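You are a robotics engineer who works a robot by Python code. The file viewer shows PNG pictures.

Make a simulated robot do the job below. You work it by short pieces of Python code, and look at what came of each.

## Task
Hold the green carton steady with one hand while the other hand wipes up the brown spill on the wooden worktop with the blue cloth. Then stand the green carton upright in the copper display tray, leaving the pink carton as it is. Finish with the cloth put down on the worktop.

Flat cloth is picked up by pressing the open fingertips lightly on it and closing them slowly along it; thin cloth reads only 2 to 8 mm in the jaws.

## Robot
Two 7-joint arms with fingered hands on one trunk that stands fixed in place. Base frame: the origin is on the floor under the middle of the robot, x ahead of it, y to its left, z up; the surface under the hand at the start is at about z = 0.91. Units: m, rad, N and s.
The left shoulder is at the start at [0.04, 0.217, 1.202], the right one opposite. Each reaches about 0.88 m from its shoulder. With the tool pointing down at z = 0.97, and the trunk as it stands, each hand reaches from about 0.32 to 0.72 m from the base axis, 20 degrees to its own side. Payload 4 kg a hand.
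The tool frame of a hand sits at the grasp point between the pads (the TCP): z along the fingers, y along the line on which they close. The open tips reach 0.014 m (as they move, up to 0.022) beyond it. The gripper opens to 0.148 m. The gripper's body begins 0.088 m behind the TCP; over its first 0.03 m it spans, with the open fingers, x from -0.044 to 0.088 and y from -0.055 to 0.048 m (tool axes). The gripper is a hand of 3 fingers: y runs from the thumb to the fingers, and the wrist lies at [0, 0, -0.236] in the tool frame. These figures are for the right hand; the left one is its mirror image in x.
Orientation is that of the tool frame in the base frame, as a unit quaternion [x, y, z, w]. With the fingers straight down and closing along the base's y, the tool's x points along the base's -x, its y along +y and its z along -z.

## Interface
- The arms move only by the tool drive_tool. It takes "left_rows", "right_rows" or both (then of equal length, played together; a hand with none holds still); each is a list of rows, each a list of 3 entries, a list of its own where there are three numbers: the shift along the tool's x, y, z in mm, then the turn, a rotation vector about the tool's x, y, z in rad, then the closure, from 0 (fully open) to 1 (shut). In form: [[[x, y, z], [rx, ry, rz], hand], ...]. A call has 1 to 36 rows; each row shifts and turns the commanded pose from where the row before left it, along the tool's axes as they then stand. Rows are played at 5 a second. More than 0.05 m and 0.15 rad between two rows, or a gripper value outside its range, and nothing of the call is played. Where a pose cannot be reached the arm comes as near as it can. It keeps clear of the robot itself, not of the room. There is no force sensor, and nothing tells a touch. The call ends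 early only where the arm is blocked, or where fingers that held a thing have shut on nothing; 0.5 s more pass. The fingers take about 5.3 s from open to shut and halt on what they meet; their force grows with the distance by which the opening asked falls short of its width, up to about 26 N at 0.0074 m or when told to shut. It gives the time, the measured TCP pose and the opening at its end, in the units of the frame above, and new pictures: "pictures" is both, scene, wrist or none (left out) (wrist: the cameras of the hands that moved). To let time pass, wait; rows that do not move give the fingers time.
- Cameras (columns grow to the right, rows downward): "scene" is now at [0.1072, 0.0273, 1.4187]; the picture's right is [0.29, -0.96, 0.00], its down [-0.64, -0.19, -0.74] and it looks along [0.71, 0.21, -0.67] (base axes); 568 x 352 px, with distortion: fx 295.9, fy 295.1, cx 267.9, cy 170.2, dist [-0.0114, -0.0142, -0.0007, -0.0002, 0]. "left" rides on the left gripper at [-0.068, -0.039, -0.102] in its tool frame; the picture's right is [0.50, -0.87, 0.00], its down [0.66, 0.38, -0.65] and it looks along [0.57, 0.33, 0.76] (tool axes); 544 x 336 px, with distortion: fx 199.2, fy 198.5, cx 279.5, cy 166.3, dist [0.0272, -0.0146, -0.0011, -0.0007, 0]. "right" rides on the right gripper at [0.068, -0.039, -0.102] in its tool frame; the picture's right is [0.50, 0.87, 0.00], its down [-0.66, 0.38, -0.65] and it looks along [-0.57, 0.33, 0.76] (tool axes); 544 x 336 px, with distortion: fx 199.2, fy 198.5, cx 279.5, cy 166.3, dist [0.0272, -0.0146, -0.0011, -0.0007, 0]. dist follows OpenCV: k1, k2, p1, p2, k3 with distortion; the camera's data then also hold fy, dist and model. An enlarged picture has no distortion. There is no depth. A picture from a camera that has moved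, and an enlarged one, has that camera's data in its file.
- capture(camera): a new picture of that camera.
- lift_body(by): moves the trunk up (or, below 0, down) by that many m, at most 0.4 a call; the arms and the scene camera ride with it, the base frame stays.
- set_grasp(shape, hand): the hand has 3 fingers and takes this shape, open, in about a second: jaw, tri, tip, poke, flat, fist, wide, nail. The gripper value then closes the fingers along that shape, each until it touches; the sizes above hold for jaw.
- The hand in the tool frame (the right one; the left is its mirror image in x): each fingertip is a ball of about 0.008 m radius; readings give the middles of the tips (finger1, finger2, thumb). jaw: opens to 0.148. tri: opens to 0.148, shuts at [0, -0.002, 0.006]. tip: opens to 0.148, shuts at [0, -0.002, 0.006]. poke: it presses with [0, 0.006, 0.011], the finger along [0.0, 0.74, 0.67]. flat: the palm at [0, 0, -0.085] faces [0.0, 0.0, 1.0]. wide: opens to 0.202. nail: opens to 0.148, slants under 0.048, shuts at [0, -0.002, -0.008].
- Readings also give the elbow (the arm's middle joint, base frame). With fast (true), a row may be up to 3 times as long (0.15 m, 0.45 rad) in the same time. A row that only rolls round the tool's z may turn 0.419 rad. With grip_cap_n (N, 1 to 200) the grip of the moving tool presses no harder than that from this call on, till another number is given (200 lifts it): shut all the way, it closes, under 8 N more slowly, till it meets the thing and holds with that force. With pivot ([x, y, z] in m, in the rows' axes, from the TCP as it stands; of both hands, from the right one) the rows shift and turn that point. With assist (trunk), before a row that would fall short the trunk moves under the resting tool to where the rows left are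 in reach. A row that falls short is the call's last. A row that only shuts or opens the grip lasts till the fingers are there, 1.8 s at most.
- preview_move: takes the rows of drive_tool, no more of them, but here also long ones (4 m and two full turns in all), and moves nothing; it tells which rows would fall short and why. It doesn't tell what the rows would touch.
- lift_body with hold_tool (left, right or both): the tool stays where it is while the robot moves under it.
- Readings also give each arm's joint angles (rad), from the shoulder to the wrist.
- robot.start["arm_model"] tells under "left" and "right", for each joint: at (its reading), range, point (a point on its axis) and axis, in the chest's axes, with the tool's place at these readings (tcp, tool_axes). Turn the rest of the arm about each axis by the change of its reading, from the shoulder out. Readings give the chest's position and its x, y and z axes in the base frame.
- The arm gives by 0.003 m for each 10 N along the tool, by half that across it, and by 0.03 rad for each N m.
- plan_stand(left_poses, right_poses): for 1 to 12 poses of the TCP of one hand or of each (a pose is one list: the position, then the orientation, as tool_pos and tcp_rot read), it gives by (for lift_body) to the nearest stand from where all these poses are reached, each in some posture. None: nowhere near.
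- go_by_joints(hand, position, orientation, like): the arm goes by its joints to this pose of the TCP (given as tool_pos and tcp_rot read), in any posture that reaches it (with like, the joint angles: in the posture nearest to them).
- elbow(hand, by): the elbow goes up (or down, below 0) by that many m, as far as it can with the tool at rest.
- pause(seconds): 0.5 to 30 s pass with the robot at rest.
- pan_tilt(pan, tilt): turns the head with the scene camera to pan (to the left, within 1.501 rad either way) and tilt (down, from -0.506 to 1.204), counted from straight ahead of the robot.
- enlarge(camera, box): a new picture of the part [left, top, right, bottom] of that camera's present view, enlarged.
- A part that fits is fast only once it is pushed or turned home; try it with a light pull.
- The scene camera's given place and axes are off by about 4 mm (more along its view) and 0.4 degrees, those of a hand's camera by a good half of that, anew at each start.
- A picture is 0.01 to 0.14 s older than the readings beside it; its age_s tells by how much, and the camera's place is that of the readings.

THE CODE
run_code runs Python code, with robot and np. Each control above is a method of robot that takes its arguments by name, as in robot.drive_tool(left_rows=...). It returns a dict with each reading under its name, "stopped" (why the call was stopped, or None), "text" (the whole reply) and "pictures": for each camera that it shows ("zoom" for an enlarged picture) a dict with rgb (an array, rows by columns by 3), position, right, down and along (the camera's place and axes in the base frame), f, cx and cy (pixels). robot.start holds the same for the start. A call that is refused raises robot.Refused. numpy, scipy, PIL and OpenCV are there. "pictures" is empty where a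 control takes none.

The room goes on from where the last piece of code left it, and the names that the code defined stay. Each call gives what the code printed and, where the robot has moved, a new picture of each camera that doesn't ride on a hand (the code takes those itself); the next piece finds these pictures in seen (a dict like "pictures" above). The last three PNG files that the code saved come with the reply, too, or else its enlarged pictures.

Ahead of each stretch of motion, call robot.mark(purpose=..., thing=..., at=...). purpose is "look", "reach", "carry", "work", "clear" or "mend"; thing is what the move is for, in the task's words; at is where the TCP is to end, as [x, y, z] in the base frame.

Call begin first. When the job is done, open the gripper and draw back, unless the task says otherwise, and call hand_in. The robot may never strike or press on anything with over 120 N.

Request:
begin()

```text
The code runs in /workdir/runs/start0.
time_s: 0.0
left_tool_pos: [0.4078, 0.3927, 1.1115]
left_tcp_rot: [-0.001, 1.0, -0.001, 0.0]
left_finger_gap: 0.148
left_shape: jaw
left_fingertips: [[-0.0705, 0.0408, 0.0058], [0.0714, 0.0412, 0.0066], [0.0003, -0.0813, 0.006]]
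left_joint angles: [1.845, 1.197, -1.422, 1.904, -2.297, 2.468, -1.777]
left_elbow: [0.195, 0.5476, 1.2528]
right_tool_pos: [0.486, 0.04, 1.1663]
right_tcp_rot: [0.001, 1.0, 0.0, -0.002]
right_finger_gap: 0.148
right_shape: jaw
right_fingertips: [[0.0706, 0.04, 0.0063], [-0.0713, 0.0411, 0.0065], [0.0008, -0.0821, 0.0059]]
right_joint angles: [2.033, 0.08, -1.623, 1.325, -1.81, 2.049, 2.138]
right_elbow: [0.3689, -0.2155, 1.364]
trunk travel left (down, up): [-0.373, 0.133]
chest position: [0.0044, 0.0026, 1.2018]
chest axes: [[1.0, 0.0, -0.0043], [0.0, 1.0, -0.002], [0.0043, 0.002, 1.0]]
head pan, tilt: [0.293, 0.728]
at 0 s; pictures: scene
```

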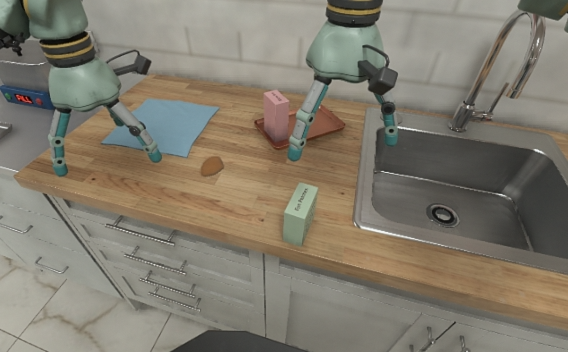

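```python
print(robot.start.keys())
print(robot.start['arm_model'])
from PIL import Image
s=robot.start['pictures']['scene']
print({k:v for k,v in s.items() if k!='rgb'})
def save(p,name,k=1):
    im=Image.fromarray(np.asarray(p['rgb']).astype('uint8'))
    if k!=1: im=im.resize((im.width*k,im.height*k),Image.LANCZOS)
    im.save(name)
save(s,'scene.png',3)
L0=robot.capture(camera='left')['pictures']['left']; R0=robot.capture(camera='right')['pictures']['right']
save(L0,'l.png',2); save(R0,'r.png',2)
print({k:v for k,v in L0.items() if k!='rgb'})
print({k:v for k,v in R0.items() if k!='rgb'})
```

```text
dict_keys(['stopped', 'text', 'time_s', 'left_tool_pos', 'left_tcp_rot', 'left_finger_gap', 'left_shape', 'left_fingertips', 'left_joint angles', 'left_elbow', 'right_tool_pos', 'right_tcp_rot', 'right_finger_gap', 'right_shape', 'right_fingertips', 'right_joint angles', 'right_elbow', 'trunk travel left (down, up)', 'chest position', 'chest axes', 'head pan, tilt', 'pictures', 'arm_model'])
{'left': {'at': [1.84429, 1.19677, -1.42192, 1.90363, -2.29685, 2.46755, -1.77587], 'range': [[-1.15192, 2.96706], [-0.40143, 2.56563], [-2.56563, 2.56563], [0.03491, 2.51327], [-2.86234, 2.86234], [-2.86234, 2.86234], [-3.00197, 3.00197]], 'point': [[0.0349, 0.144, 0.0013], [0.0349, 0.2142, 0.0014], [0.0734, 0.3161, 0.0126], [0.1886, 0.5432, 0.0505], [0.2676, 0.5086, 0.0875], [0.3967, 0.3866, 0.1516], [0.3972, 0.3867, 0.0966]], 'axis': [[0.0, -1.0, -0.002], [-0.2742, -0.0019, 0.9617], [-0.3514, -0.9307, -0.102], [0.404, -0.0524, -0.9132], [-0.6835, 0.6462, -0.3395], [-0.1804, 0.8464, 0.5011], [-0.0082, -0.0028, 1.0]], 'slides': [False, False, False, False, False, False, False], 'tcp': [0.3987, 0.3872, -0.0841], 'tool_axes': [[-1.0, 0.0, -0.0082], [0.0, 1.0, 0.0029], [0.0082, 0.0028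, -1.0]]}, 'right': {'at': [2.03383, 0.07959, -1.62298, 1.32436, -1.80956, 2.04971, 2.1389], 'range': [[-1.15192, 2.96706], [-0.40143, 2.56563], [-2.56563, 2.56563], [0.03491, 2.51327], [-2.86234, 2.86234], [-2.86234, 2.86234], [-3.00197, 3.00197]], 'point': [[0.0349, -0.1488, 0.0007], [0.0349, -0.2189, 0.0005], [0.1324, -0.2278, 0.0497], [0.3628, -0.2184, 0.1642], [0.4154, -0.144, 0.1864], [0.4737, 0.0347, 0.2055], [0.4741, 0.0349, 0.1505]], 'axis': [[0.0, -1.0, -0.002], [0.4505, 0.0018, -0.8928], [0.8899, -0.0804, 0.4489], [-0.4462, 0.0501, 0.8935], [0.3087, 0.9458, 0.1011], [-0.4609, 0.7328, -0.5006], [0.0069, 0.0038, -1.0]], 'slides': [False, False, False, False, False, False, False], 'tcp': [0.4754, 0.0356, -0.0302], 'tool_axes': [[-1.0, 0.002, -0.0069], [0.002, 1.0, 0.0038], [0.0069, 0.0038, -1.0]]}}
{'position': array([0.1072, 0.0273, 1.4187]), 'right': array([ 2.890e-01, -9.573e-01,  7.000e-04]), 'down': array([-0.6402, -0.1938, -0.7434]), 'along': array([ 0.7118,  0.2144, -0.6689]), 'f': 295.9, 'cx': 267.9, 'cy': 170.2, 'fy': 295.1, 'dist': array([-0.0114, -0.0142, -0.0007, -0.0002,  0.    ]), 'model': 'radial', 'age_s': 0.021}
{'position': array([0.4767, 0.3532, 1.2134]), 'right': array([-5.003e-01, -8.659e-01,  4.000e-04]), 'down': array([-0.6546,  0.3786,  0.6543]), 'along': array([-0.5667,  0.3271, -0.7562]), 'f': 199.2, 'cx': 279.5, 'cy': 166.3, 'fy': 198.5, 'dist': array([ 0.0272, -0.0146, -0.0011, -0.0007,  0.    ]), 'model': 'radial', 'age_s': 0.041}
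{'position': array([4.1700e-01, 8.0000e-04, 1.2687e+00]), 'right': array([-0.4996,  0.8663,  0.0028]), 'down': array([0.6575, 0.377 , 0.6524]), 'along': array([ 0.5642,  0.3277, -0.7579]), 'f': 199.2, 'cx': 279.5, 'cy': 166.3, 'fy': 198.5, 'dist': array([ 0.0272, -0.0146, -0.0011, -0.0007,  0.    ]), 'model': 'radial', 'age_s': 0.039}
at 0 s; pictures: scene.png, l.png, r.png
```

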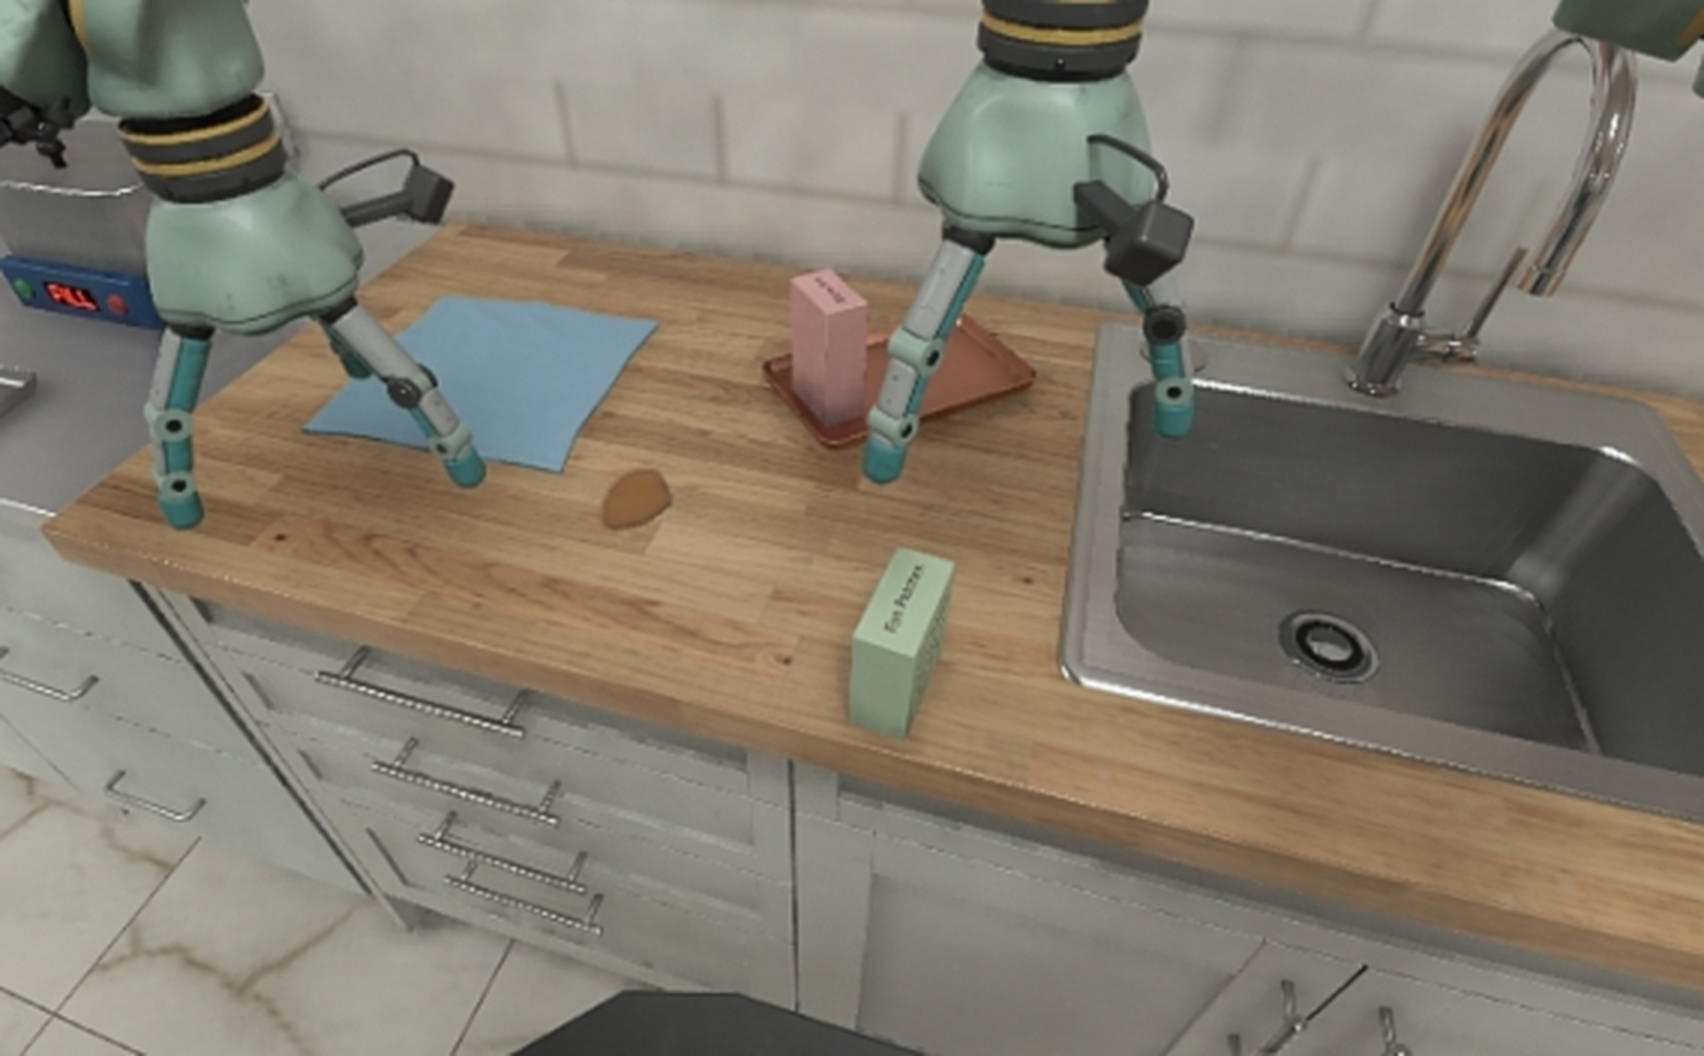

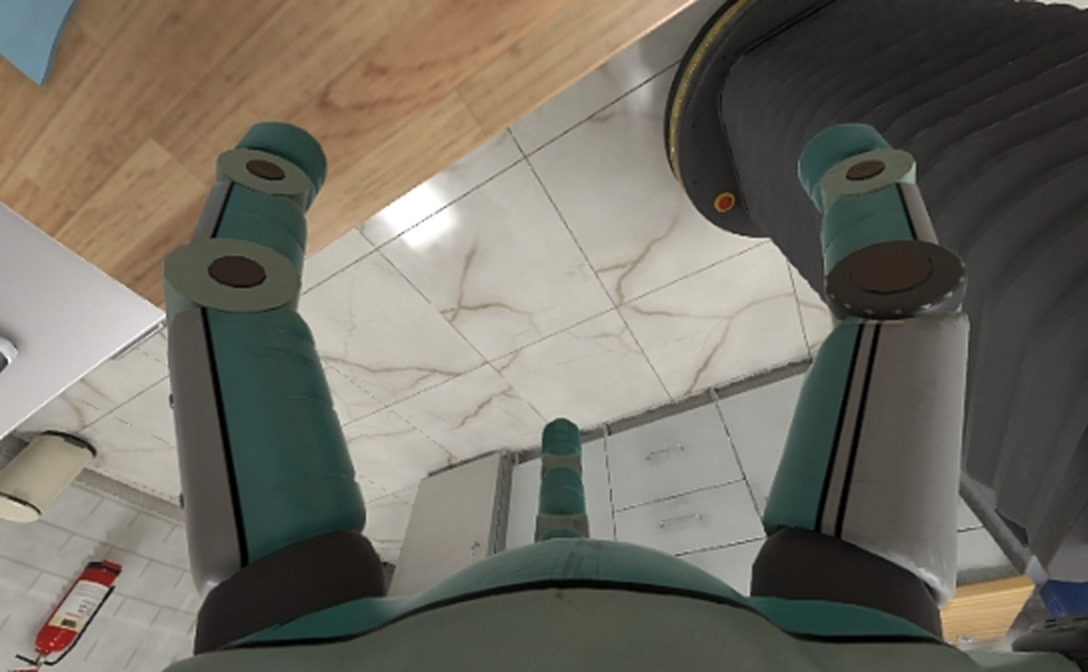

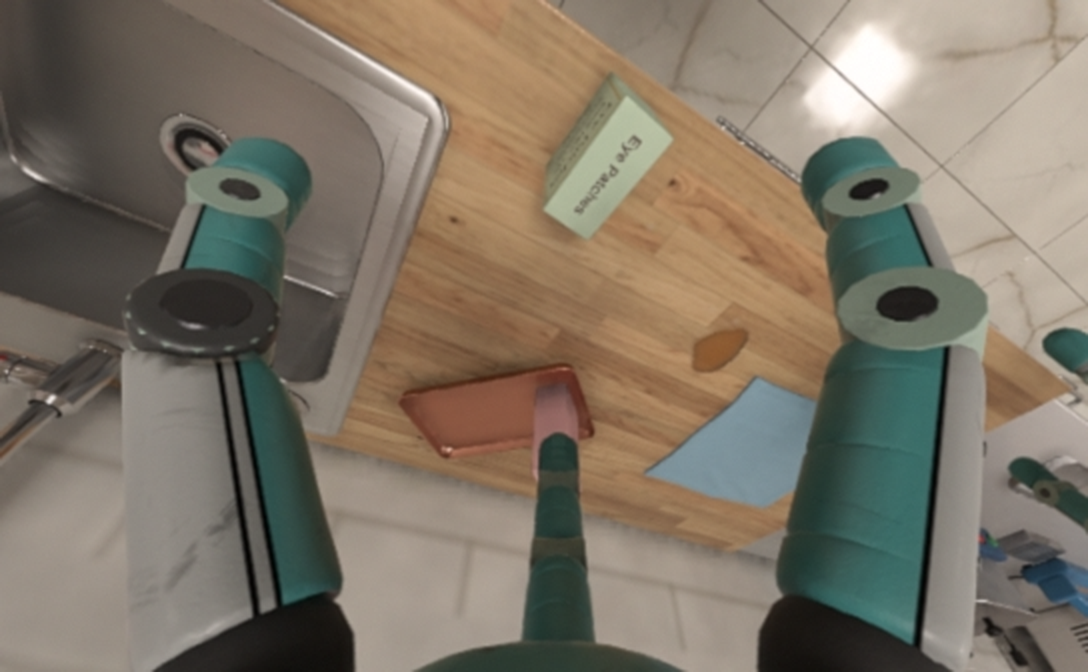

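```python
def zoom(cam,box,name=None):
    r=robot.enlarge(camera=cam,box=box); p=r['pictures']['zoom']
    print({k:v for k,v in p.items() if k!='rgb'},p['rgb'].shape)
    if name: save(p,name,2 if p['rgb'].shape[1]<700 else 1)
    return p
Zg=zoom('scene',[255,170,355,255],'a.png')
Zt=zoom('scene',[240,80,360,160],'b.png')
Zc=zoom('scene',[90,85,240,185],'c.png')
```

```text
{'position': array([0.1072, 0.0273, 1.4187]), 'right': array([ 2.890e-01, -9.573e-01,  7.000e-04]), 'down': array([-0.6402, -0.1938, -0.7434]), 'along': array([ 0.7118,  0.2144, -0.6689]), 'f': 1214.5, 'cx': 131.1, 'cy': 0.6, 'age_s': 0.021} (351, 568, 3)
{'position': array([0.1072, 0.0273, 1.4187]), 'right': array([ 2.890e-01, -9.573e-01,  7.000e-04]), 'down': array([-0.6402, -0.1938, -0.7434]), 'along': array([ 0.7118,  0.2144, -0.6689]), 'f': 1292.0, 'cx': 143.2, 'cy': 395.7, 'age_s': 0.021} (351, 568, 3)
{'position': array([0.1072, 0.0273, 1.4187]), 'right': array([ 2.890e-01, -9.573e-01,  7.000e-04]), 'down': array([-0.6402, -0.1938, -0.7434]), 'along': array([ 0.7118,  0.2144, -0.6689]), 'f': 1028.3, 'cx': 643.8, 'cy': 298.7, 'age_s': 0.021} (351, 568, 3)
at 0 s; pictures: a.png, b.png, c.png
```

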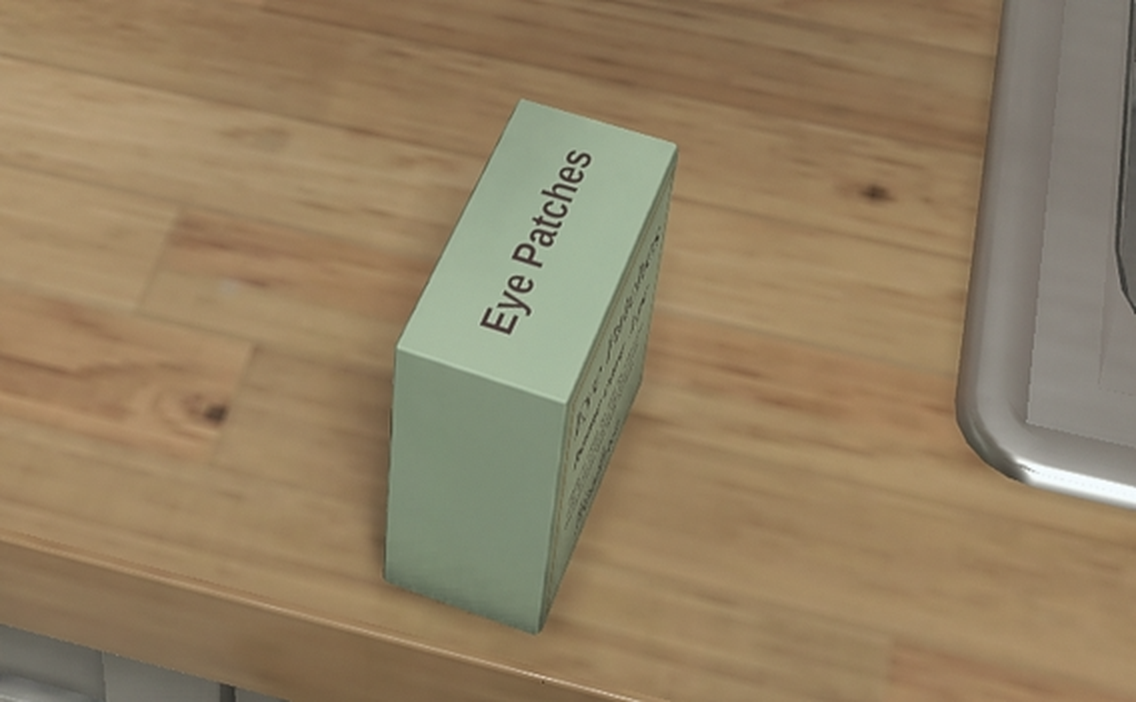

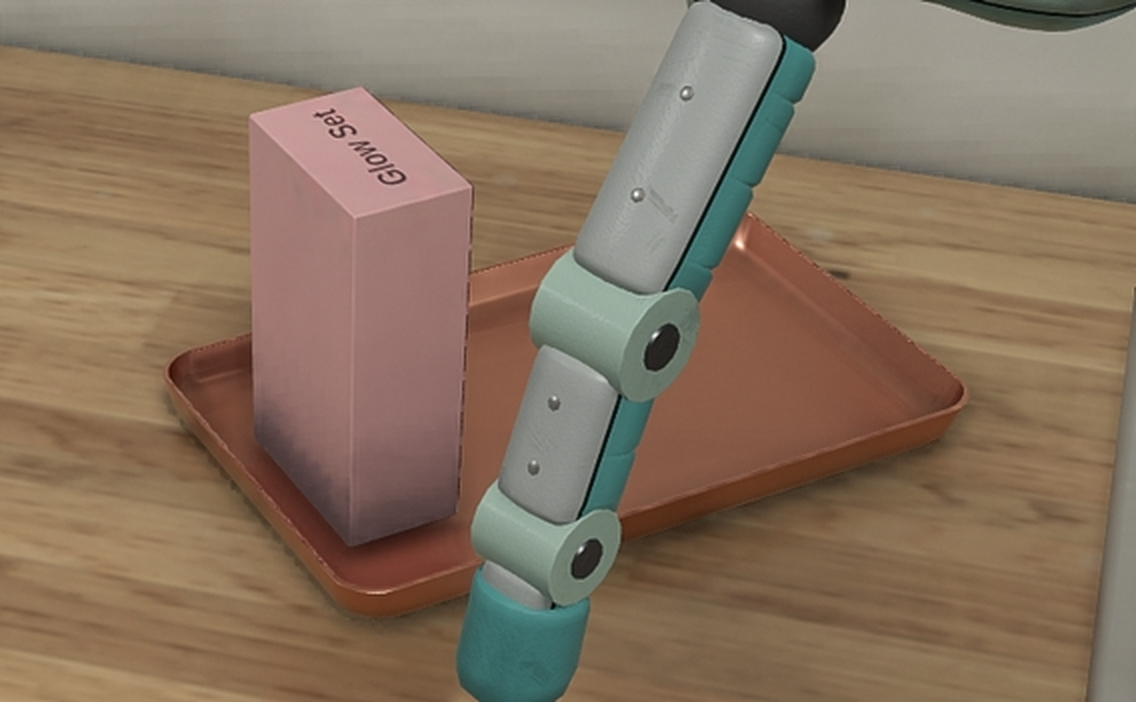

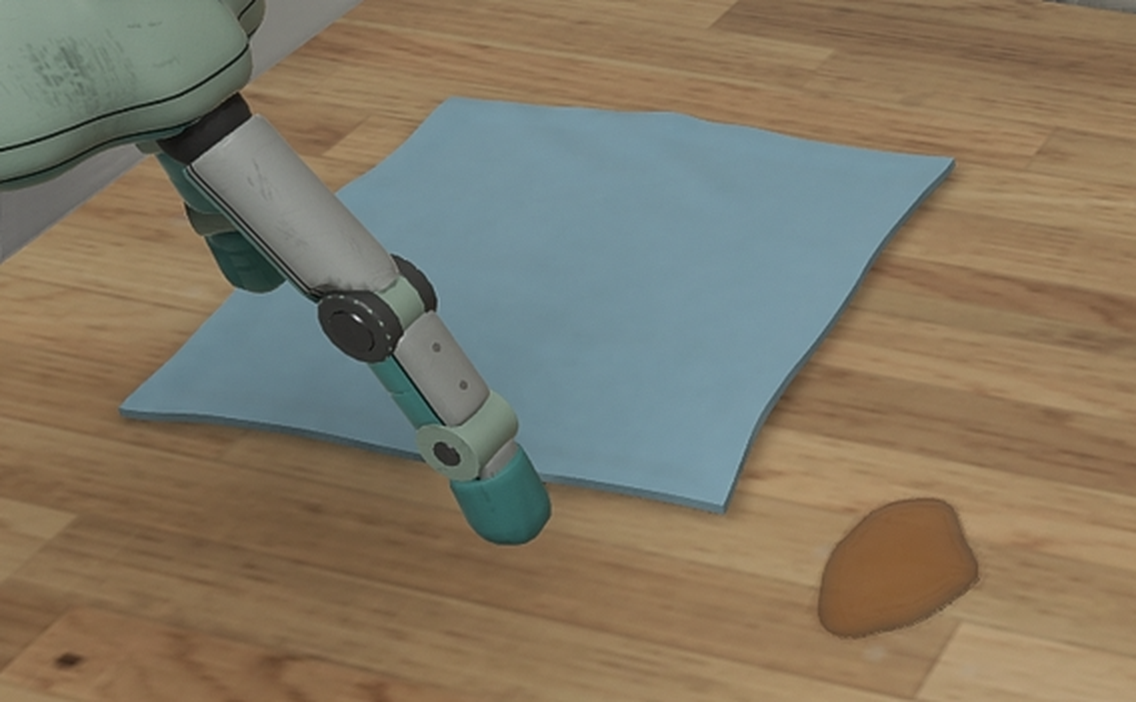

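```python
Wg=zoom('right',[255,25,355,125],'a.png')
Wt=zoom('right',[190,165,310,245],'b.png')
Wc=zoom('right',[310,150,430,260],'c.png')
```

```text
{'position': array([4.1700e-01, 8.0000e-04, 1.2687e+00]), 'right': array([-0.4996,  0.8663,  0.0028]), 'down': array([0.6575, 0.377 , 0.6524]), 'along': array([ 0.5642,  0.3277, -0.7579]), 'f': 670.5, 'cx': 186.5, 'cy': 471.3, 'age_s': 0.039} (333, 544, 3)
{'position': array([4.1700e-01, 8.0000e-04, 1.2687e+00]), 'right': array([-0.4996,  0.8663,  0.0028]), 'down': array([0.6575, 0.377 , 0.6524]), 'along': array([ 0.5642,  0.3277, -0.7579]), 'f': 827.4, 'cx': 393.3, 'cy': 5.3, 'age_s': 0.039} (333, 544, 3)
{'position': array([4.1700e-01, 8.0000e-04, 1.2687e+00]), 'right': array([-0.4996,  0.8663,  0.0028]), 'down': array([0.6575, 0.377 , 0.6524]), 'along': array([ 0.5642,  0.3277, -0.7579]), 'f': 602.6, 'cx': 0.2, 'cy': 49.3, 'age_s': 0.039} (333, 544, 3)
at 0 s; pictures: a.png, b.png, c.png
```

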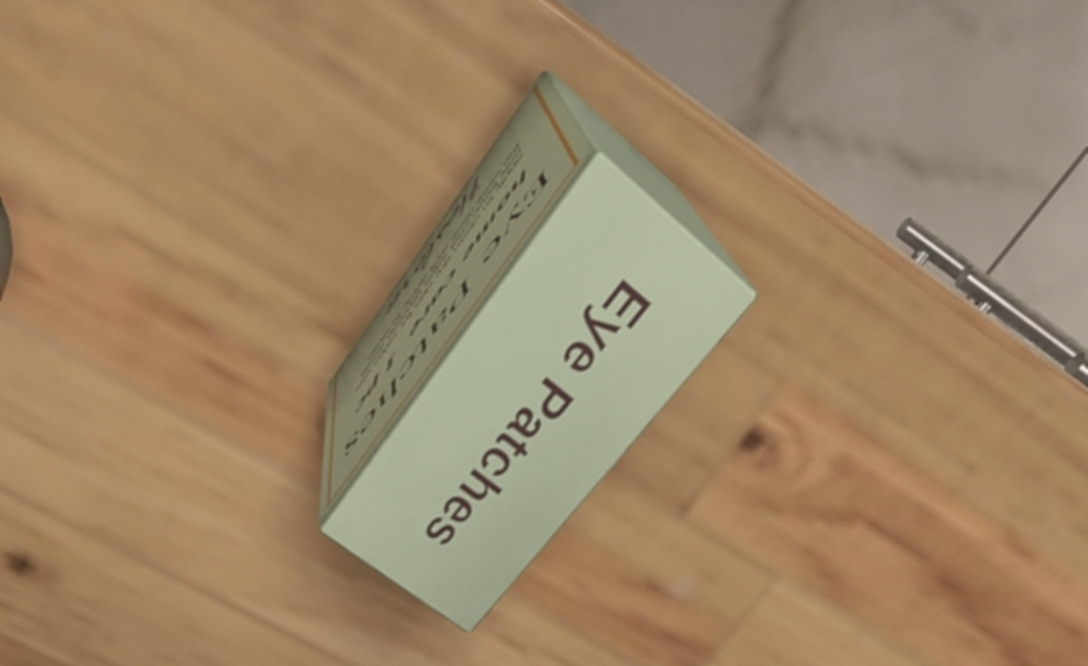

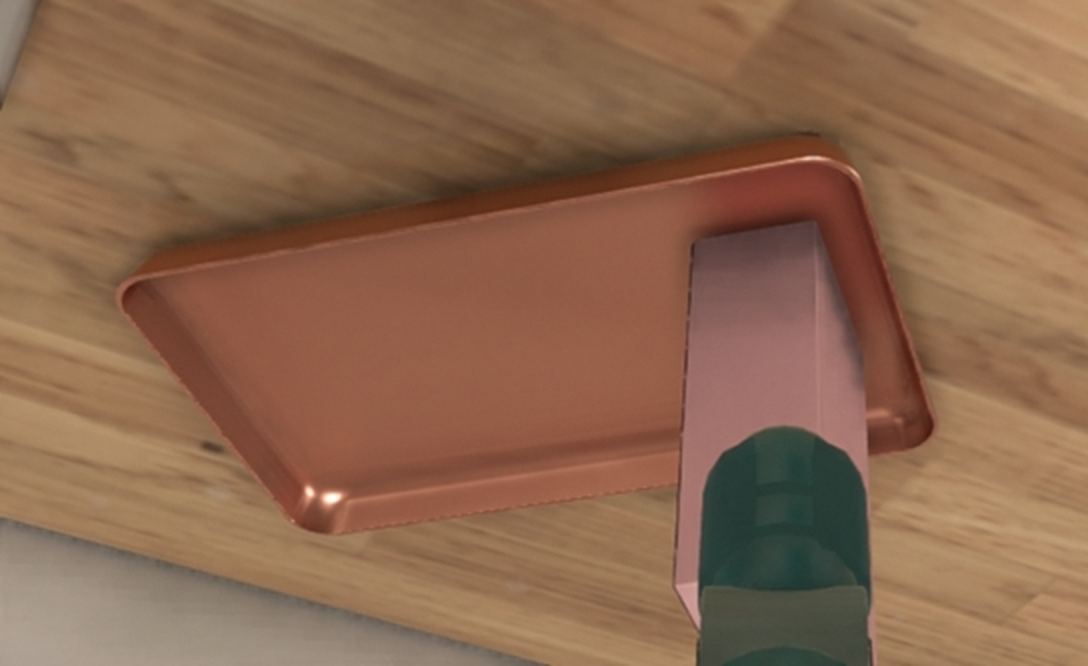

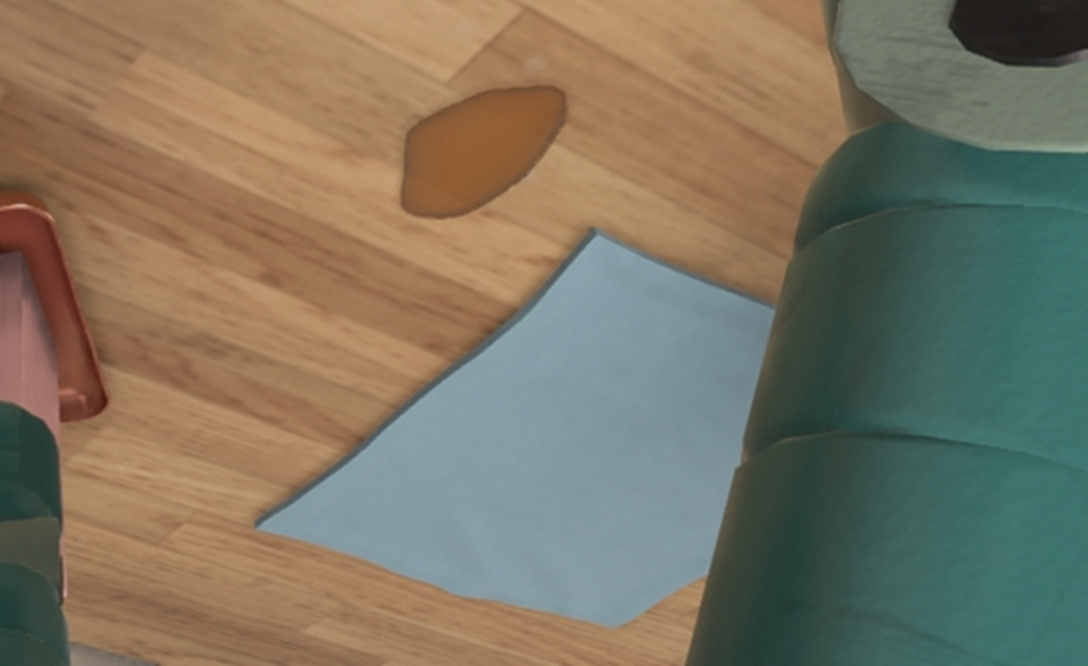

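```python
import cv2
from scipy.spatial.transform import Rotation as Rot, Slerp
np.set_printoptions(precision=4,suppress=True)
def ray(p,u,v,k=2):
    u=(u+0.5)/k-0.5; v=(v+0.5)/k-0.5
    if 'dist' in p:
        K=np.array([[p['f'],0,p['cx']],[0,p['fy'],p['cy']],[0,0,1]])
        x,y=cv2.undistortPoints(np.array([[[u,v]]],float),K,np.array(p['dist']))[0,0]
    else: x,y=(u-p['cx'])/p['f'],(v-p['cy'])/p['f']
    d=np.array(p['along'])+x*np.array(p['right'])+y*np.array(p['down'])
    return np.array(p['position']),d/np.linalg.norm(d)
def onz(p,u,v,z,k=2):
    o,d=ray(p,u,v,k); return o+d*(z-o[2])/d[2]
def tri(*rs):
    A=sum(np.eye(3)-np.outer(d,d) for o,d in rs); b=sum((np.eye(3)-np.outer(d,d))@o for o,d in rs)
    x=np.linalg.solve(A,b); return x,[round(float(np.linalg.norm(np.cross(x-o,d))),4) for o,d in rs]
def proj(p,X,k=2):
    d=np.array(X)-p['position']; x=d@p['right']/(d@p['along']); y=d@p['down']/(d@p['along'])
    if 'dist' in p:
        k1,k2,p1,p2,k3=p['dist']; r=x*x+y*y; c=1+k1*r+k2*r*r
        x,y=x*c+2*p1*x*y+p2*(r+2*x*x),y*c+p1*(r+2*y*y)+2*p2*x*y
    return np.array([(x*p['f']+p['cx']+.5)*k-.5,(y*p.get('fy',p['f'])+p['cy']+.5)*k-.5])
pairs={'g near-left':(Zg,398,347,Wg,756,293),'g near-right':(Zg,566,404,Wg,598,151),'g far-right':(Zg,678,145,Wg,321,528),'g far-left':(Zg,521,99,Wg,468,631),'g bottom near-right':(Zg,539,634,Wg,545,70),
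'knot1':(Zg,215,413,Wg,752,440),'knot2':(Zg,875,192,Wg,18,564),
'pink bottom near':(Zt,352,546,Wt,817,222),'pink bottom right':(Zt,457,513,Wt,694,241),'pink top right':(Zt,471,186,Wt,676,585),'knot3':(Zt,838,274,Wt,211,447),
'tray nr':(Zt,968,397,Wt,116,295),'tray fr':(Zt,745,212,Wt,315,533),'tray nl':(Zt,365,592,Wt,835,160),'tray fl':(Zt,165,372,Wt,932,438),
'cloth nr':(Zc,725,506,Wc,596,234),'cloth fr':(Zc,954,158,Wc,256,527),'cloth fl':(Zc,447,97,Wc,620,627),'plank':(Zc,962,623,Wc,447,81),'spot':(Zc,876,655,Wc,535,64)}
P={}
for n,(a,u,v,b,s_,t) in pairs.items():
    x,e=tri(ray(a,u,v),ray(b,s_,t)); P[n]=x; print(n,x,e, onz(a,u,v,0.91),onz(b,s_,t,0.91))
print('cloth nl',onz(Zc,120,409,0.914))
for uv in [(820,615),(835,555),(880,505),(940,499),(978,570),(920,622),(845,637)]: print('spill',onz(Zc,*uv,0.91))
for uv in [(250,115),(362,88),(471,186),(355,218)]: print('pink',onz(Zt,*uv,P['pink top right'][2]))
```

```text
g near-left [0.4421 0.0964 1.0106] [0.0013, 0.0013] [0.5255 0.115  0.91  ] [0.4514 0.1318 0.91  ]
g near-right [0.4381 0.0586 1.0099] [0.0011, 0.0011] [0.5195 0.0676 0.91  ] [0.4459 0.0793 0.91  ]
g far-right [0.5185 0.0488 1.0132] [0.0009, 0.0009] [0.6236 0.0553 0.91  ] [0.5591 0.067  0.91  ]
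g far-left [0.5237 0.0871 1.012 ] [0.0013, 0.0013] [0.6292 0.1036 0.91  ] [0.5653 0.1195 0.91  ]
g bottom near-right [0.4382 0.0579 0.9245] [0.0009, 0.0009] [0.4482 0.0598 0.91  ] [0.4389 0.0594 0.91  ]
knot1 [0.4782 0.1505 0.9242] [0.0015, 0.0015] [0.4898 0.1556 0.91  ] [0.4802 0.155  0.91  ]
knot2 [ 0.6001 -0.0016  0.9307] [0.0007, 0.0007] [ 0.6212 -0.0022  0.91  ] [ 0.6113 -0.0024  0.91  ]
pink bottom near [0.7306 0.1934 0.9392] [0.0015, 0.0015] [0.7706 0.2048 0.91  ] [0.7567 0.2089 0.91  ]
pink bottom right [0.7567 0.1662 0.939 ] [0.0018, 0.0018] [0.7985 0.1762 0.91  ] [0.7844 0.1789 0.91  ]
pink top right [0.7652 0.1698 1.0472] [0.0025, 0.0025] [1.015  0.2244 0.91  ] [0.974  0.2708 0.91  ]
knot3 [0.9064 0.0694 0.9558] [0.0024, 0.0024] [0.9898 0.0753 0.91  ] [0.9739 0.0774 0.91  ]
tray nr [0.8263 0.0202 0.9678] [0.0004, 0.0004] [0.919  0.0197 0.91  ] [0.9046 0.0236 0.91  ]
tray fr [0.8802 0.1022 0.9896] [0.0011, 0.0011] [1.0261 0.1167 0.91  ] [1.01   0.1302 0.91  ]
tray nl [0.6984 0.1802 0.9476] [0.0018, 0.0018] [0.7479 0.1941 0.91  ] [0.7294 0.1992 0.91  ]
tray fl [0.7984 0.2777 0.9447] [0.0015, 0.0015] [0.8517 0.2974 0.91  ] [0.837  0.3056 0.91  ]
cloth nr [0.6116 0.3971 0.9314] [0.0019, 0.0019] [0.6362 0.4154 0.91  ] [0.6223 0.4194 0.91  ]
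cloth fr [0.8603 0.4136 0.9359] [0.0033, 0.0033] [0.9069 0.4376 0.91  ] [0.8891 0.4409 0.91  ]
cloth fl [0.8415 0.6677 0.937 ] [0.0031, 0.0031] [0.8883 0.7079 0.91  ] [0.8708 0.7155 0.91  ]
plank [0.5831 0.2897 0.9266] [0.0017, 0.0017] [0.601  0.3002 0.91  ] [0.5898 0.3015 0.91  ]
spot [0.5614 0.313  0.9248] [0.0013, 0.0013] [0.5764 0.323  0.91  ] [0.5667 0.3248 0.91  ]
cloth nl [0.6165 0.6789 0.914 ]
spill [0.5899 0.3518 0.91  ]
spill [0.6221 0.3615 0.91  ]
spill [0.6543 0.358  0.91  ]
spill [0.6644 0.3372 0.91  ]
spill [0.6298 0.3063 0.91  ]
spill [0.597  0.3151 0.91  ]
spill [0.5818 0.3378 0.91  ]
pink [0.793  0.2457 1.0472]
pink [0.8197 0.218  1.0472]
pink [0.7701 0.1712 1.0472]
pink [0.7425 0.1985 1.0472]
at 0 s; pictures: none, as the robot has not moved
```

```python
def tiles(cam,W,H,nx,ny,box=None):
    out=[]
    l,t,r,b=box or (0,0,W,H)
    for i in range(nx):
        for j in range(ny):
            bx=[int(l+(r-l)*i/nx),int(t+(b-t)*j/ny),int(l+(r-l)*(i+1)/nx),int(t+(b-t)*(j+1)/ny)]
            out.append(robot.enlarge(camera=cam,box=bx)['pictures']['zoom'])
    return out
TS=tiles('scene',568,352,4,3,(10,60,430,270))
TR=tiles('right',544,336,3,4,(130,0,440,280))
TL=tiles('left',544,336,3,2,(0,0,350,150))
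X0,X1,Y0,Y1,RES=0.38,1.05,-0.15,0.85,0.001
def ortho(T,z):
    xs=np.arange(X1,X0,-RES); ys=np.arange(Y1,Y0,-RES)
    G=np.stack(np.broadcast_arrays(xs[:,None],ys[None,:],z),-1)
    out=np.zeros(G.shape,np.uint8)
    for p in T:
        d=G-p['position']; w=d@p['along']
        u=(d@p['right']/w*p['f']+p['cx']).astype('f4'); v=(d@p['down']/w*p['f']+p['cy']).astype('f4')
        h_,w_=p['rgb'].shape[:2]; m=(w>0)&(u>=0)&(v>=0)&(u<=w_-1)&(v<=h_-1)
        im=cv2.remap(cv2.GaussianBlur(np.asarray(p['rgb']).astype('uint8'),(0,0),0.7),u,v,cv2.INTER_LINEAR); out[m]=im[m]
    return out
OS,OR,OL=[ortho(T,0.92) for T in (TS,TR,TL)]
Image.fromarray(OS).save('a.png');Image.fromarray(OR).save('b.png');Image.fromarray(OL).save('c.png')
```

```text
at 0 s; pictures: a.png, b.png, c.png
```

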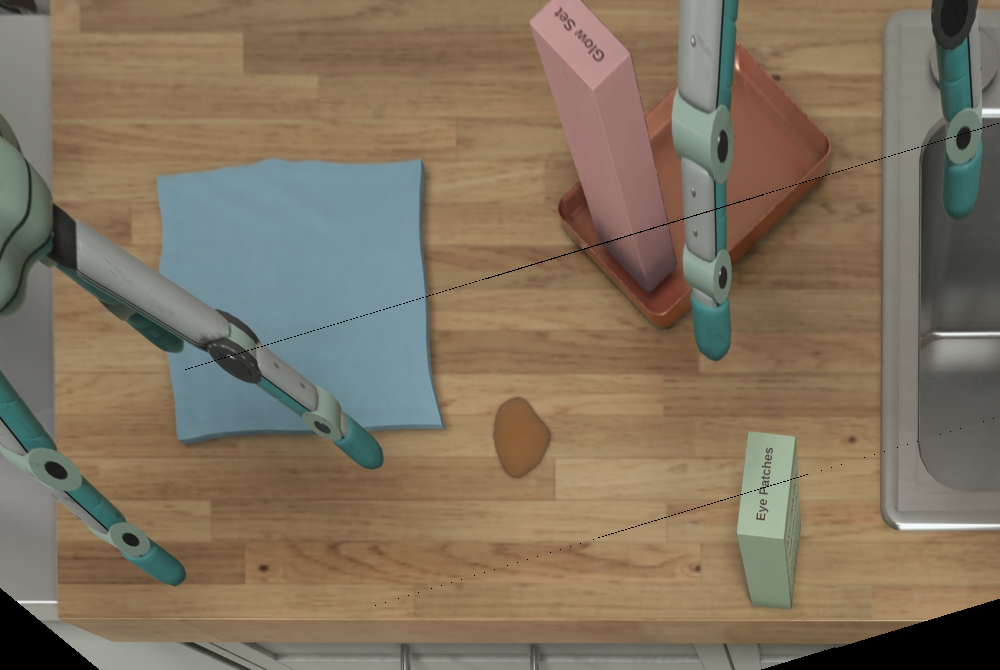

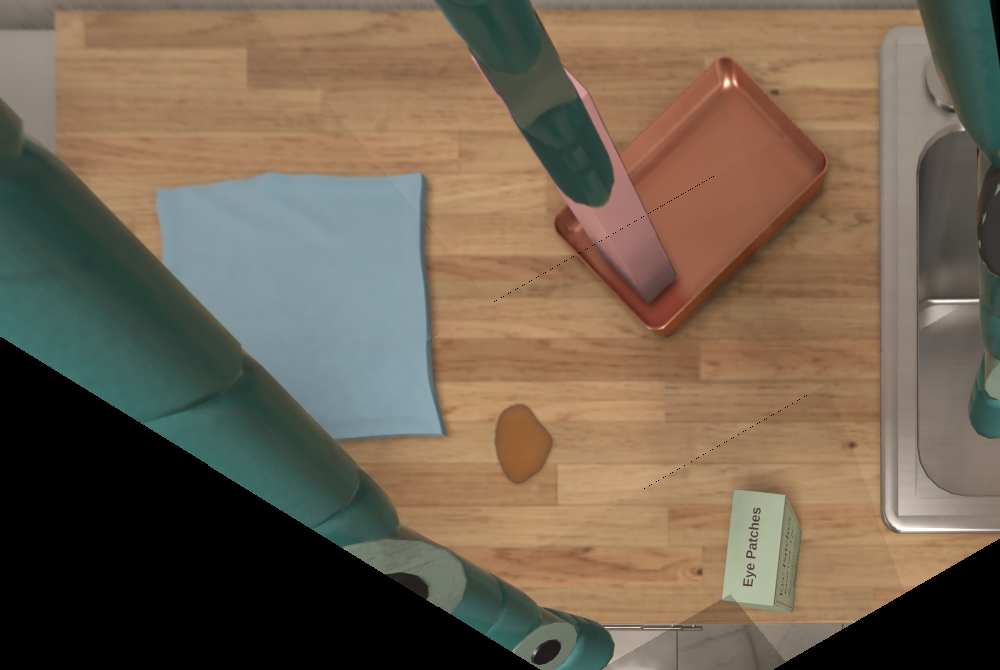

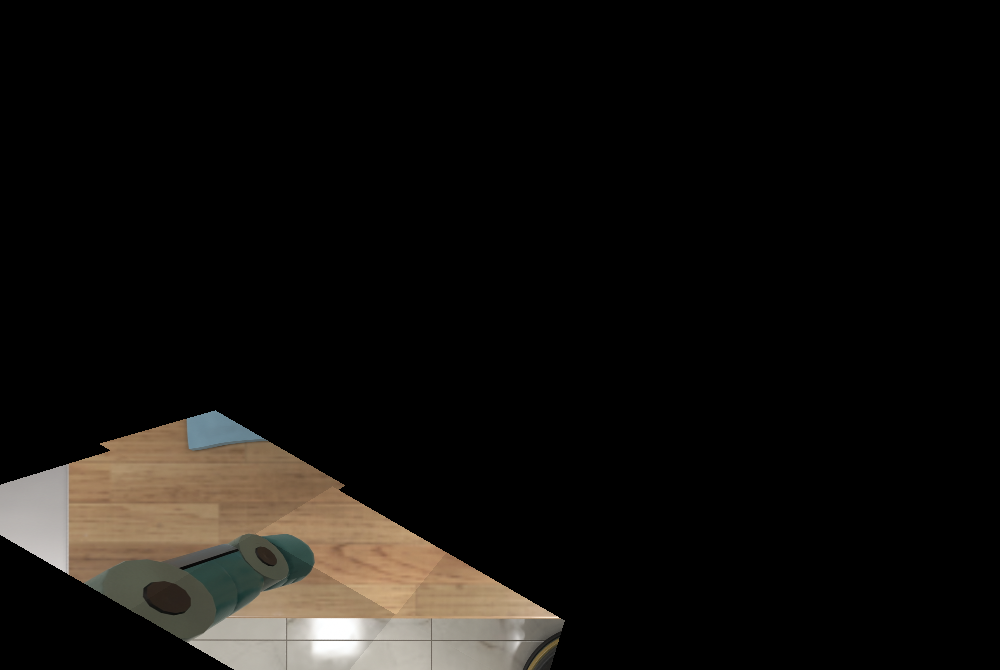

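```python
from scipy.optimize import least_squares
def woodmask(O):
    h=cv2.cvtColor(cv2.medianBlur(O,3),cv2.COLOR_RGB2HSV); return (h[...,0]>=11)&(h[...,0]<=24)&(h[...,1]>60)&(h[...,2]>70)
def hp(O):
    g=cv2.cvtColor(cv2.medianBlur(O,3),cv2.COLOR_RGB2GRAY).astype('f4'); g=cv2.GaussianBlur(g,(0,0),1.2); return g-cv2.GaussianBlur(g,(0,0),8)
def match(A,B,z,h=22,S=22,step=22,thr=0.8):
    a,b=hp(A),hp(B); ma,mb=woodmask(A),woodmask(B); out=[]
    for r in range(h+S,A.shape[0]-h-S,step):
        for c in range(h+S,A.shape[1]-h-S,step):
            if ma[r-h:r+h,c-h:c+h].mean()<0.99 or mb[r-h:r+h,c-h:c+h].mean()<0.95: continue
            R=cv2.matchTemplate(b[r-h-S:r+h+S,c-h-S:c+h+S],a[r-h:r+h,c-h:c+h],cv2.TM_CCOEFF_NORMED)
            i,j=np.unravel_index(R.argmax(),R.shape)
            if R[i,j]<thr or not(0<i<2*S and 5<j<2*S-5): continue
            if R[i,j]-max(R[i,j-5],R[i,j+5])<0.04: continue
            di=.5*(R[i-1,j]-R[i+1,j])/(R[i-1,j]-2*R[i,j]+R[i+1,j]); dj=.5*(R[i,j-1]-R[i,j+1])/(R[i,j-1]-2*R[i,j]+R[i,j+1])
            out.append(([X1-r*RES,Y1-c*RES,z],[X1-(r+i+di-S)*RES,Y1-(c+j+dj-S)*RES,z]))
    return np.array(out)
MR=match(OS,OR,0.92,thr=.7); ML=match(OS,OL,0.92,h=18,step=12,thr=.7); print(len(MR),len(ML))
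C=[np.array(T[0]['position']) for T in (TS,TR,TL)]
def cor(x,i,Pts,z=None):
    t=x[1+6*i:4+6*i]; r=x[4+6*i:7+6*i]; d=Rot.from_rotvec(r).apply(Pts-C[i]); o=C[i]+t
    return o+d*((x[0] if z is None else z)-o[2])/d[...,2:3]
def res(x):
    out=[((cor(x,0,MR[:,0])-cor(x,1,MR[:,1]))[:,:2]/[.0007,.0015]).ravel(),((cor(x,0,ML[:,0])-cor(x,2,ML[:,1]))[:,:2]/[.0007,.0015]).ravel()]
    out+= [x[1:4]/.004,x[4:7]/.006,x[7:10]/.0022,x[10:13]/.004,x[13:16]/.0022,x[16:19]/.004]
    return np.concatenate(out)
x0=np.zeros(19);x0[0]=.92
sol=least_squares(res,x0,loss='soft_l1',x_scale=.003);print(sol.x[0],sol.x[1:].reshape(3,6),np.std(sol.fun),np.sqrt(np.diag(np.linalg.inv(sol.jac.T@sol.jac)))[:1])
print(ML[:,1]-ML[:,0])
```

```text
326 88
0.9129046495887454 [[ 0.0013 -0.003  -0.0007  0.0024  0.0099  0.002 ]
 [ 0.0006  0.0006 -0.0025 -0.0018  0.0005 -0.0051]
 [-0.001   0.0001  0.0035  0.002   0.0003  0.0004]] 0.32486637179492844 [0.0039]
[[-0.0052 -0.0125  0.    ]
 [-0.005  -0.0106  0.    ]
 [-0.0049 -0.01    0.    ]
 [-0.0049 -0.0088  0.    ]
 [-0.0058 -0.0076  0.    ]
 [-0.0045 -0.0101  0.    ]
 [-0.0045 -0.0101  0.    ]
 [-0.0045 -0.0099  0.    ]
 [-0.0045 -0.0099  0.    ]
 [-0.0046 -0.0094  0.    ]
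 [-0.0046 -0.0091  0.    ]
 [-0.0046 -0.0087  0.    ]
 [-0.0046 -0.0084  0.    ]
 [-0.0046 -0.0082  0.    ]
 [-0.0045 -0.0076  0.    ]
 [-0.0046 -0.0072  0.    ]
 [-0.0036 -0.0103  0.    ]
 [-0.0035 -0.0103  0.    ]
 [-0.0035 -0.0099  0.    ]
 [-0.0036 -0.0095  0.    ]
 [-0.0036 -0.0088  0.    ]
 [-0.0036 -0.0082  0.    ]
 [-0.0036 -0.008   0.    ]
 [-0.0038 -0.0079  0.    ]
 [-0.004  -0.0077  0.    ]
 [-0.004  -0.007   0.    ]
 [-0.0038 -0.0067  0.    ]
 [-0.0039 -0.0062  0.    ]
 [-0.0032 -0.0104  0.    ]
 [-0.0033 -0.0098  0.    ]
 [-0.0033 -0.0095  0.    ]
 [-0.0033 -0.0089  0.    ]
 [-0.0032 -0.0081  0.    ]
 [-0.0033 -0.0079  0.    ]
 [-0.0034 -0.0079  0.    ]
 [-0.0033 -0.0073  0.    ]
 [-0.0033 -0.0069  0.    ]
 [-0.0033 -0.0066  0.    ]
 [-0.0033 -0.0062  0.    ]
 [-0.0031 -0.0099  0.    ]
 [-0.0031 -0.0095  0.    ]
 [-0.0031 -0.0094  0.    ]
 [-0.0031 -0.009   0.    ]
 [-0.003  -0.008   0.    ]
 [-0.0029 -0.0079  0.    ]
 [-0.0029 -0.0076  0.    ]
 [-0.003  -0.007   0.    ]
 [-0.003  -0.0062  0.    ]
 [-0.0029 -0.0065  0.    ]
 [-0.003  -0.0068  0.    ]
 [-0.0028 -0.0092  0.    ]
 [-0.0027 -0.009   0.    ]
 [-0.0024 -0.0079  0.    ]
 [-0.0023 -0.0075  0.    ]
 [-0.0017 -0.0063  0.    ]
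 [-0.003  -0.0058  0.    ]
 [-0.0031 -0.0026  0.    ]
 [-0.0027 -0.0085  0.    ]
 [-0.0017 -0.0047  0.    ]
 [-0.002  -0.0039  0.    ]
 [-0.0025 -0.0024  0.    ]
 [-0.0016 -0.0042  0.    ]
 [-0.0016 -0.0043  0.    ]
 [-0.0016 -0.0041  0.    ]
 [-0.0017 -0.0038  0.    ]
 [-0.0018 -0.0028  0.    ]
 [-0.0011 -0.0045  0.    ]
 [-0.0013 -0.0039  0.    ]
 [-0.0011 -0.0032  0.    ]
 [-0.0012 -0.003   0.    ]
 [-0.0012 -0.0023  0.    ]
 [-0.0009 -0.0045  0.    ]
 [-0.0008 -0.0039  0.    ]
 [-0.0007 -0.0033  0.    ]
 [-0.0008 -0.003   0.    ]
 [-0.0008 -0.0027  0.    ]
 [-0.0008 -0.0025  0.    ]
 [-0.0002 -0.0025  0.    ]
 [-0.0001 -0.0022  0.    ]
 [-0.0003 -0.0017  0.    ]
 [-0.0003 -0.0015  0.    ]
 [-0.0002 -0.0014  0.    ]
 [-0.0003 -0.0014  0.    ]
 [ 0.     -0.0021  0.    ]
 [-0.0001 -0.0021  0.    ]
 [-0.     -0.0019  0.    ]
 [ 0.     -0.0014  0.    ]
 [-0.0001  0.0003  0.    ]]
at 0 s; pictures: none, as the robot has not moved
```

```python
X=sol.x.copy()
def fix(p,i):
    q=dict(p); R=Rot.from_rotvec(X[4+6*i:7+6*i]); q['position']=np.array(p['position'])+X[1+6*i:4+6*i]
    for k in('right','down','along'): q[k]=R.apply(np.array(p[k]))
    return q
ZT=X[0]
for n,(a,u,v,b,s_,t) in pairs.items():
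    x,e=tri(ray(fix(a,0),u,v),ray(fix(b,1),s_,t)); P[n]=x; print(n,x,e)
print('cloth nl',onz(fix(Zc,0),120,409,ZT+.004))
for uv in [(820,615),(835,555),(880,505),(940,499),(978,570),(920,622),(845,637)]: print('spill',onz(fix(Zc,0),*uv,ZT))
for uv in [(250,115),(362,88),(471,186),(355,218)]: print('pink',onz(fix(Zt,0),*uv,P['pink top right'][2]))
def grid(O):
    O=O.copy()
    for x in np.arange(0.4,1.05,0.05):
        r=int(round((X1-x)/RES)); cv2.line(O,(0,r),(O.shape[1],r),(255,255,255),1); cv2.putText(O,'%.2f'%x,(2,r-2),0,.4,(0,0,0))
    for y in np.arange(-0.1,0.85,0.05):
        c=int(round((Y1-y)/RES)); cv2.line(O,(c,0),(c,O.shape[0]),(255,255,255),1); cv2.putText(O,'%.2f'%y,(c+2,12),0,.4,(0,0,0))
    return O
Image.fromarray(grid(ortho([fix(p,1) for p in TR],ZT+.018))).save('a.png')
OS0=ortho([fix(p,0) for p in TS],ZT)
Image.fromarray(grid(OS0)).save('b.png')
```

```text
g near-left [0.4432 0.097  1.0027] [0.0, 0.0]
g near-right [0.439  0.0587 1.0018] [0.0, 0.0]
g far-right [0.522  0.0489 1.0026] [0.0001, 0.0001]
g far-left [0.5271 0.0879 1.0019] [0.0001, 0.0001]
g bottom near-right [0.4392 0.0582 0.914 ] [0.0, 0.0]
knot1 [0.4804 0.1525 0.9129] [0.0003, 0.0003]
knot2 [ 0.6086 -0.0029  0.913 ] [0.0005, 0.0005]
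pink bottom near [0.7442 0.1986 0.9211] [0.0005, 0.0005]
pink bottom right [0.7741 0.1714 0.9182] [0.0001, 0.0001]
pink top right [0.7755 0.1723 1.0357] [0.0, 0.0]
knot3 [0.9747 0.0746 0.9072] [0.0001, 0.0001]
tray nr [0.8931 0.0201 0.9157] [0.0005, 0.0005]
tray fr [0.9146 0.1064 0.9633] [0.0018, 0.0018]
tray nl [0.7101 0.1847 0.9307] [0.0, 0.0]
tray fl [0.8126 0.2845 0.928 ] [0.001, 0.001]
cloth nr [0.6178 0.4044 0.9187] [0.0, 0.0]
cloth fr [0.8757 0.4236 0.9191] [0.0005, 0.0005]
cloth fl [0.8561 0.6839 0.921 ] [0.0002, 0.0002]
plank [0.5883 0.2948 0.9138] [0.0, 0.0]
spot [0.566  0.3184 0.9125] [0.0004, 0.0004]
cloth nl [0.6044 0.669  0.9169]
spill [0.5784 0.3461 0.9129]
spill [0.6098 0.3556 0.9129]
spill [0.6412 0.352  0.9129]
spill [0.6511 0.3315 0.9129]
spill [0.6173 0.3011 0.9129]
spill [0.5854 0.31   0.9129]
spill [0.5705 0.3324 0.9129]
pink [0.7984 0.2477 1.0357]
pink [0.8249 0.2195 1.0357]
pink [0.7755 0.1723 1.0357]
pink [0.7481 0.2    1.0357]
at 0 s; pictures: a.png, b.png
```

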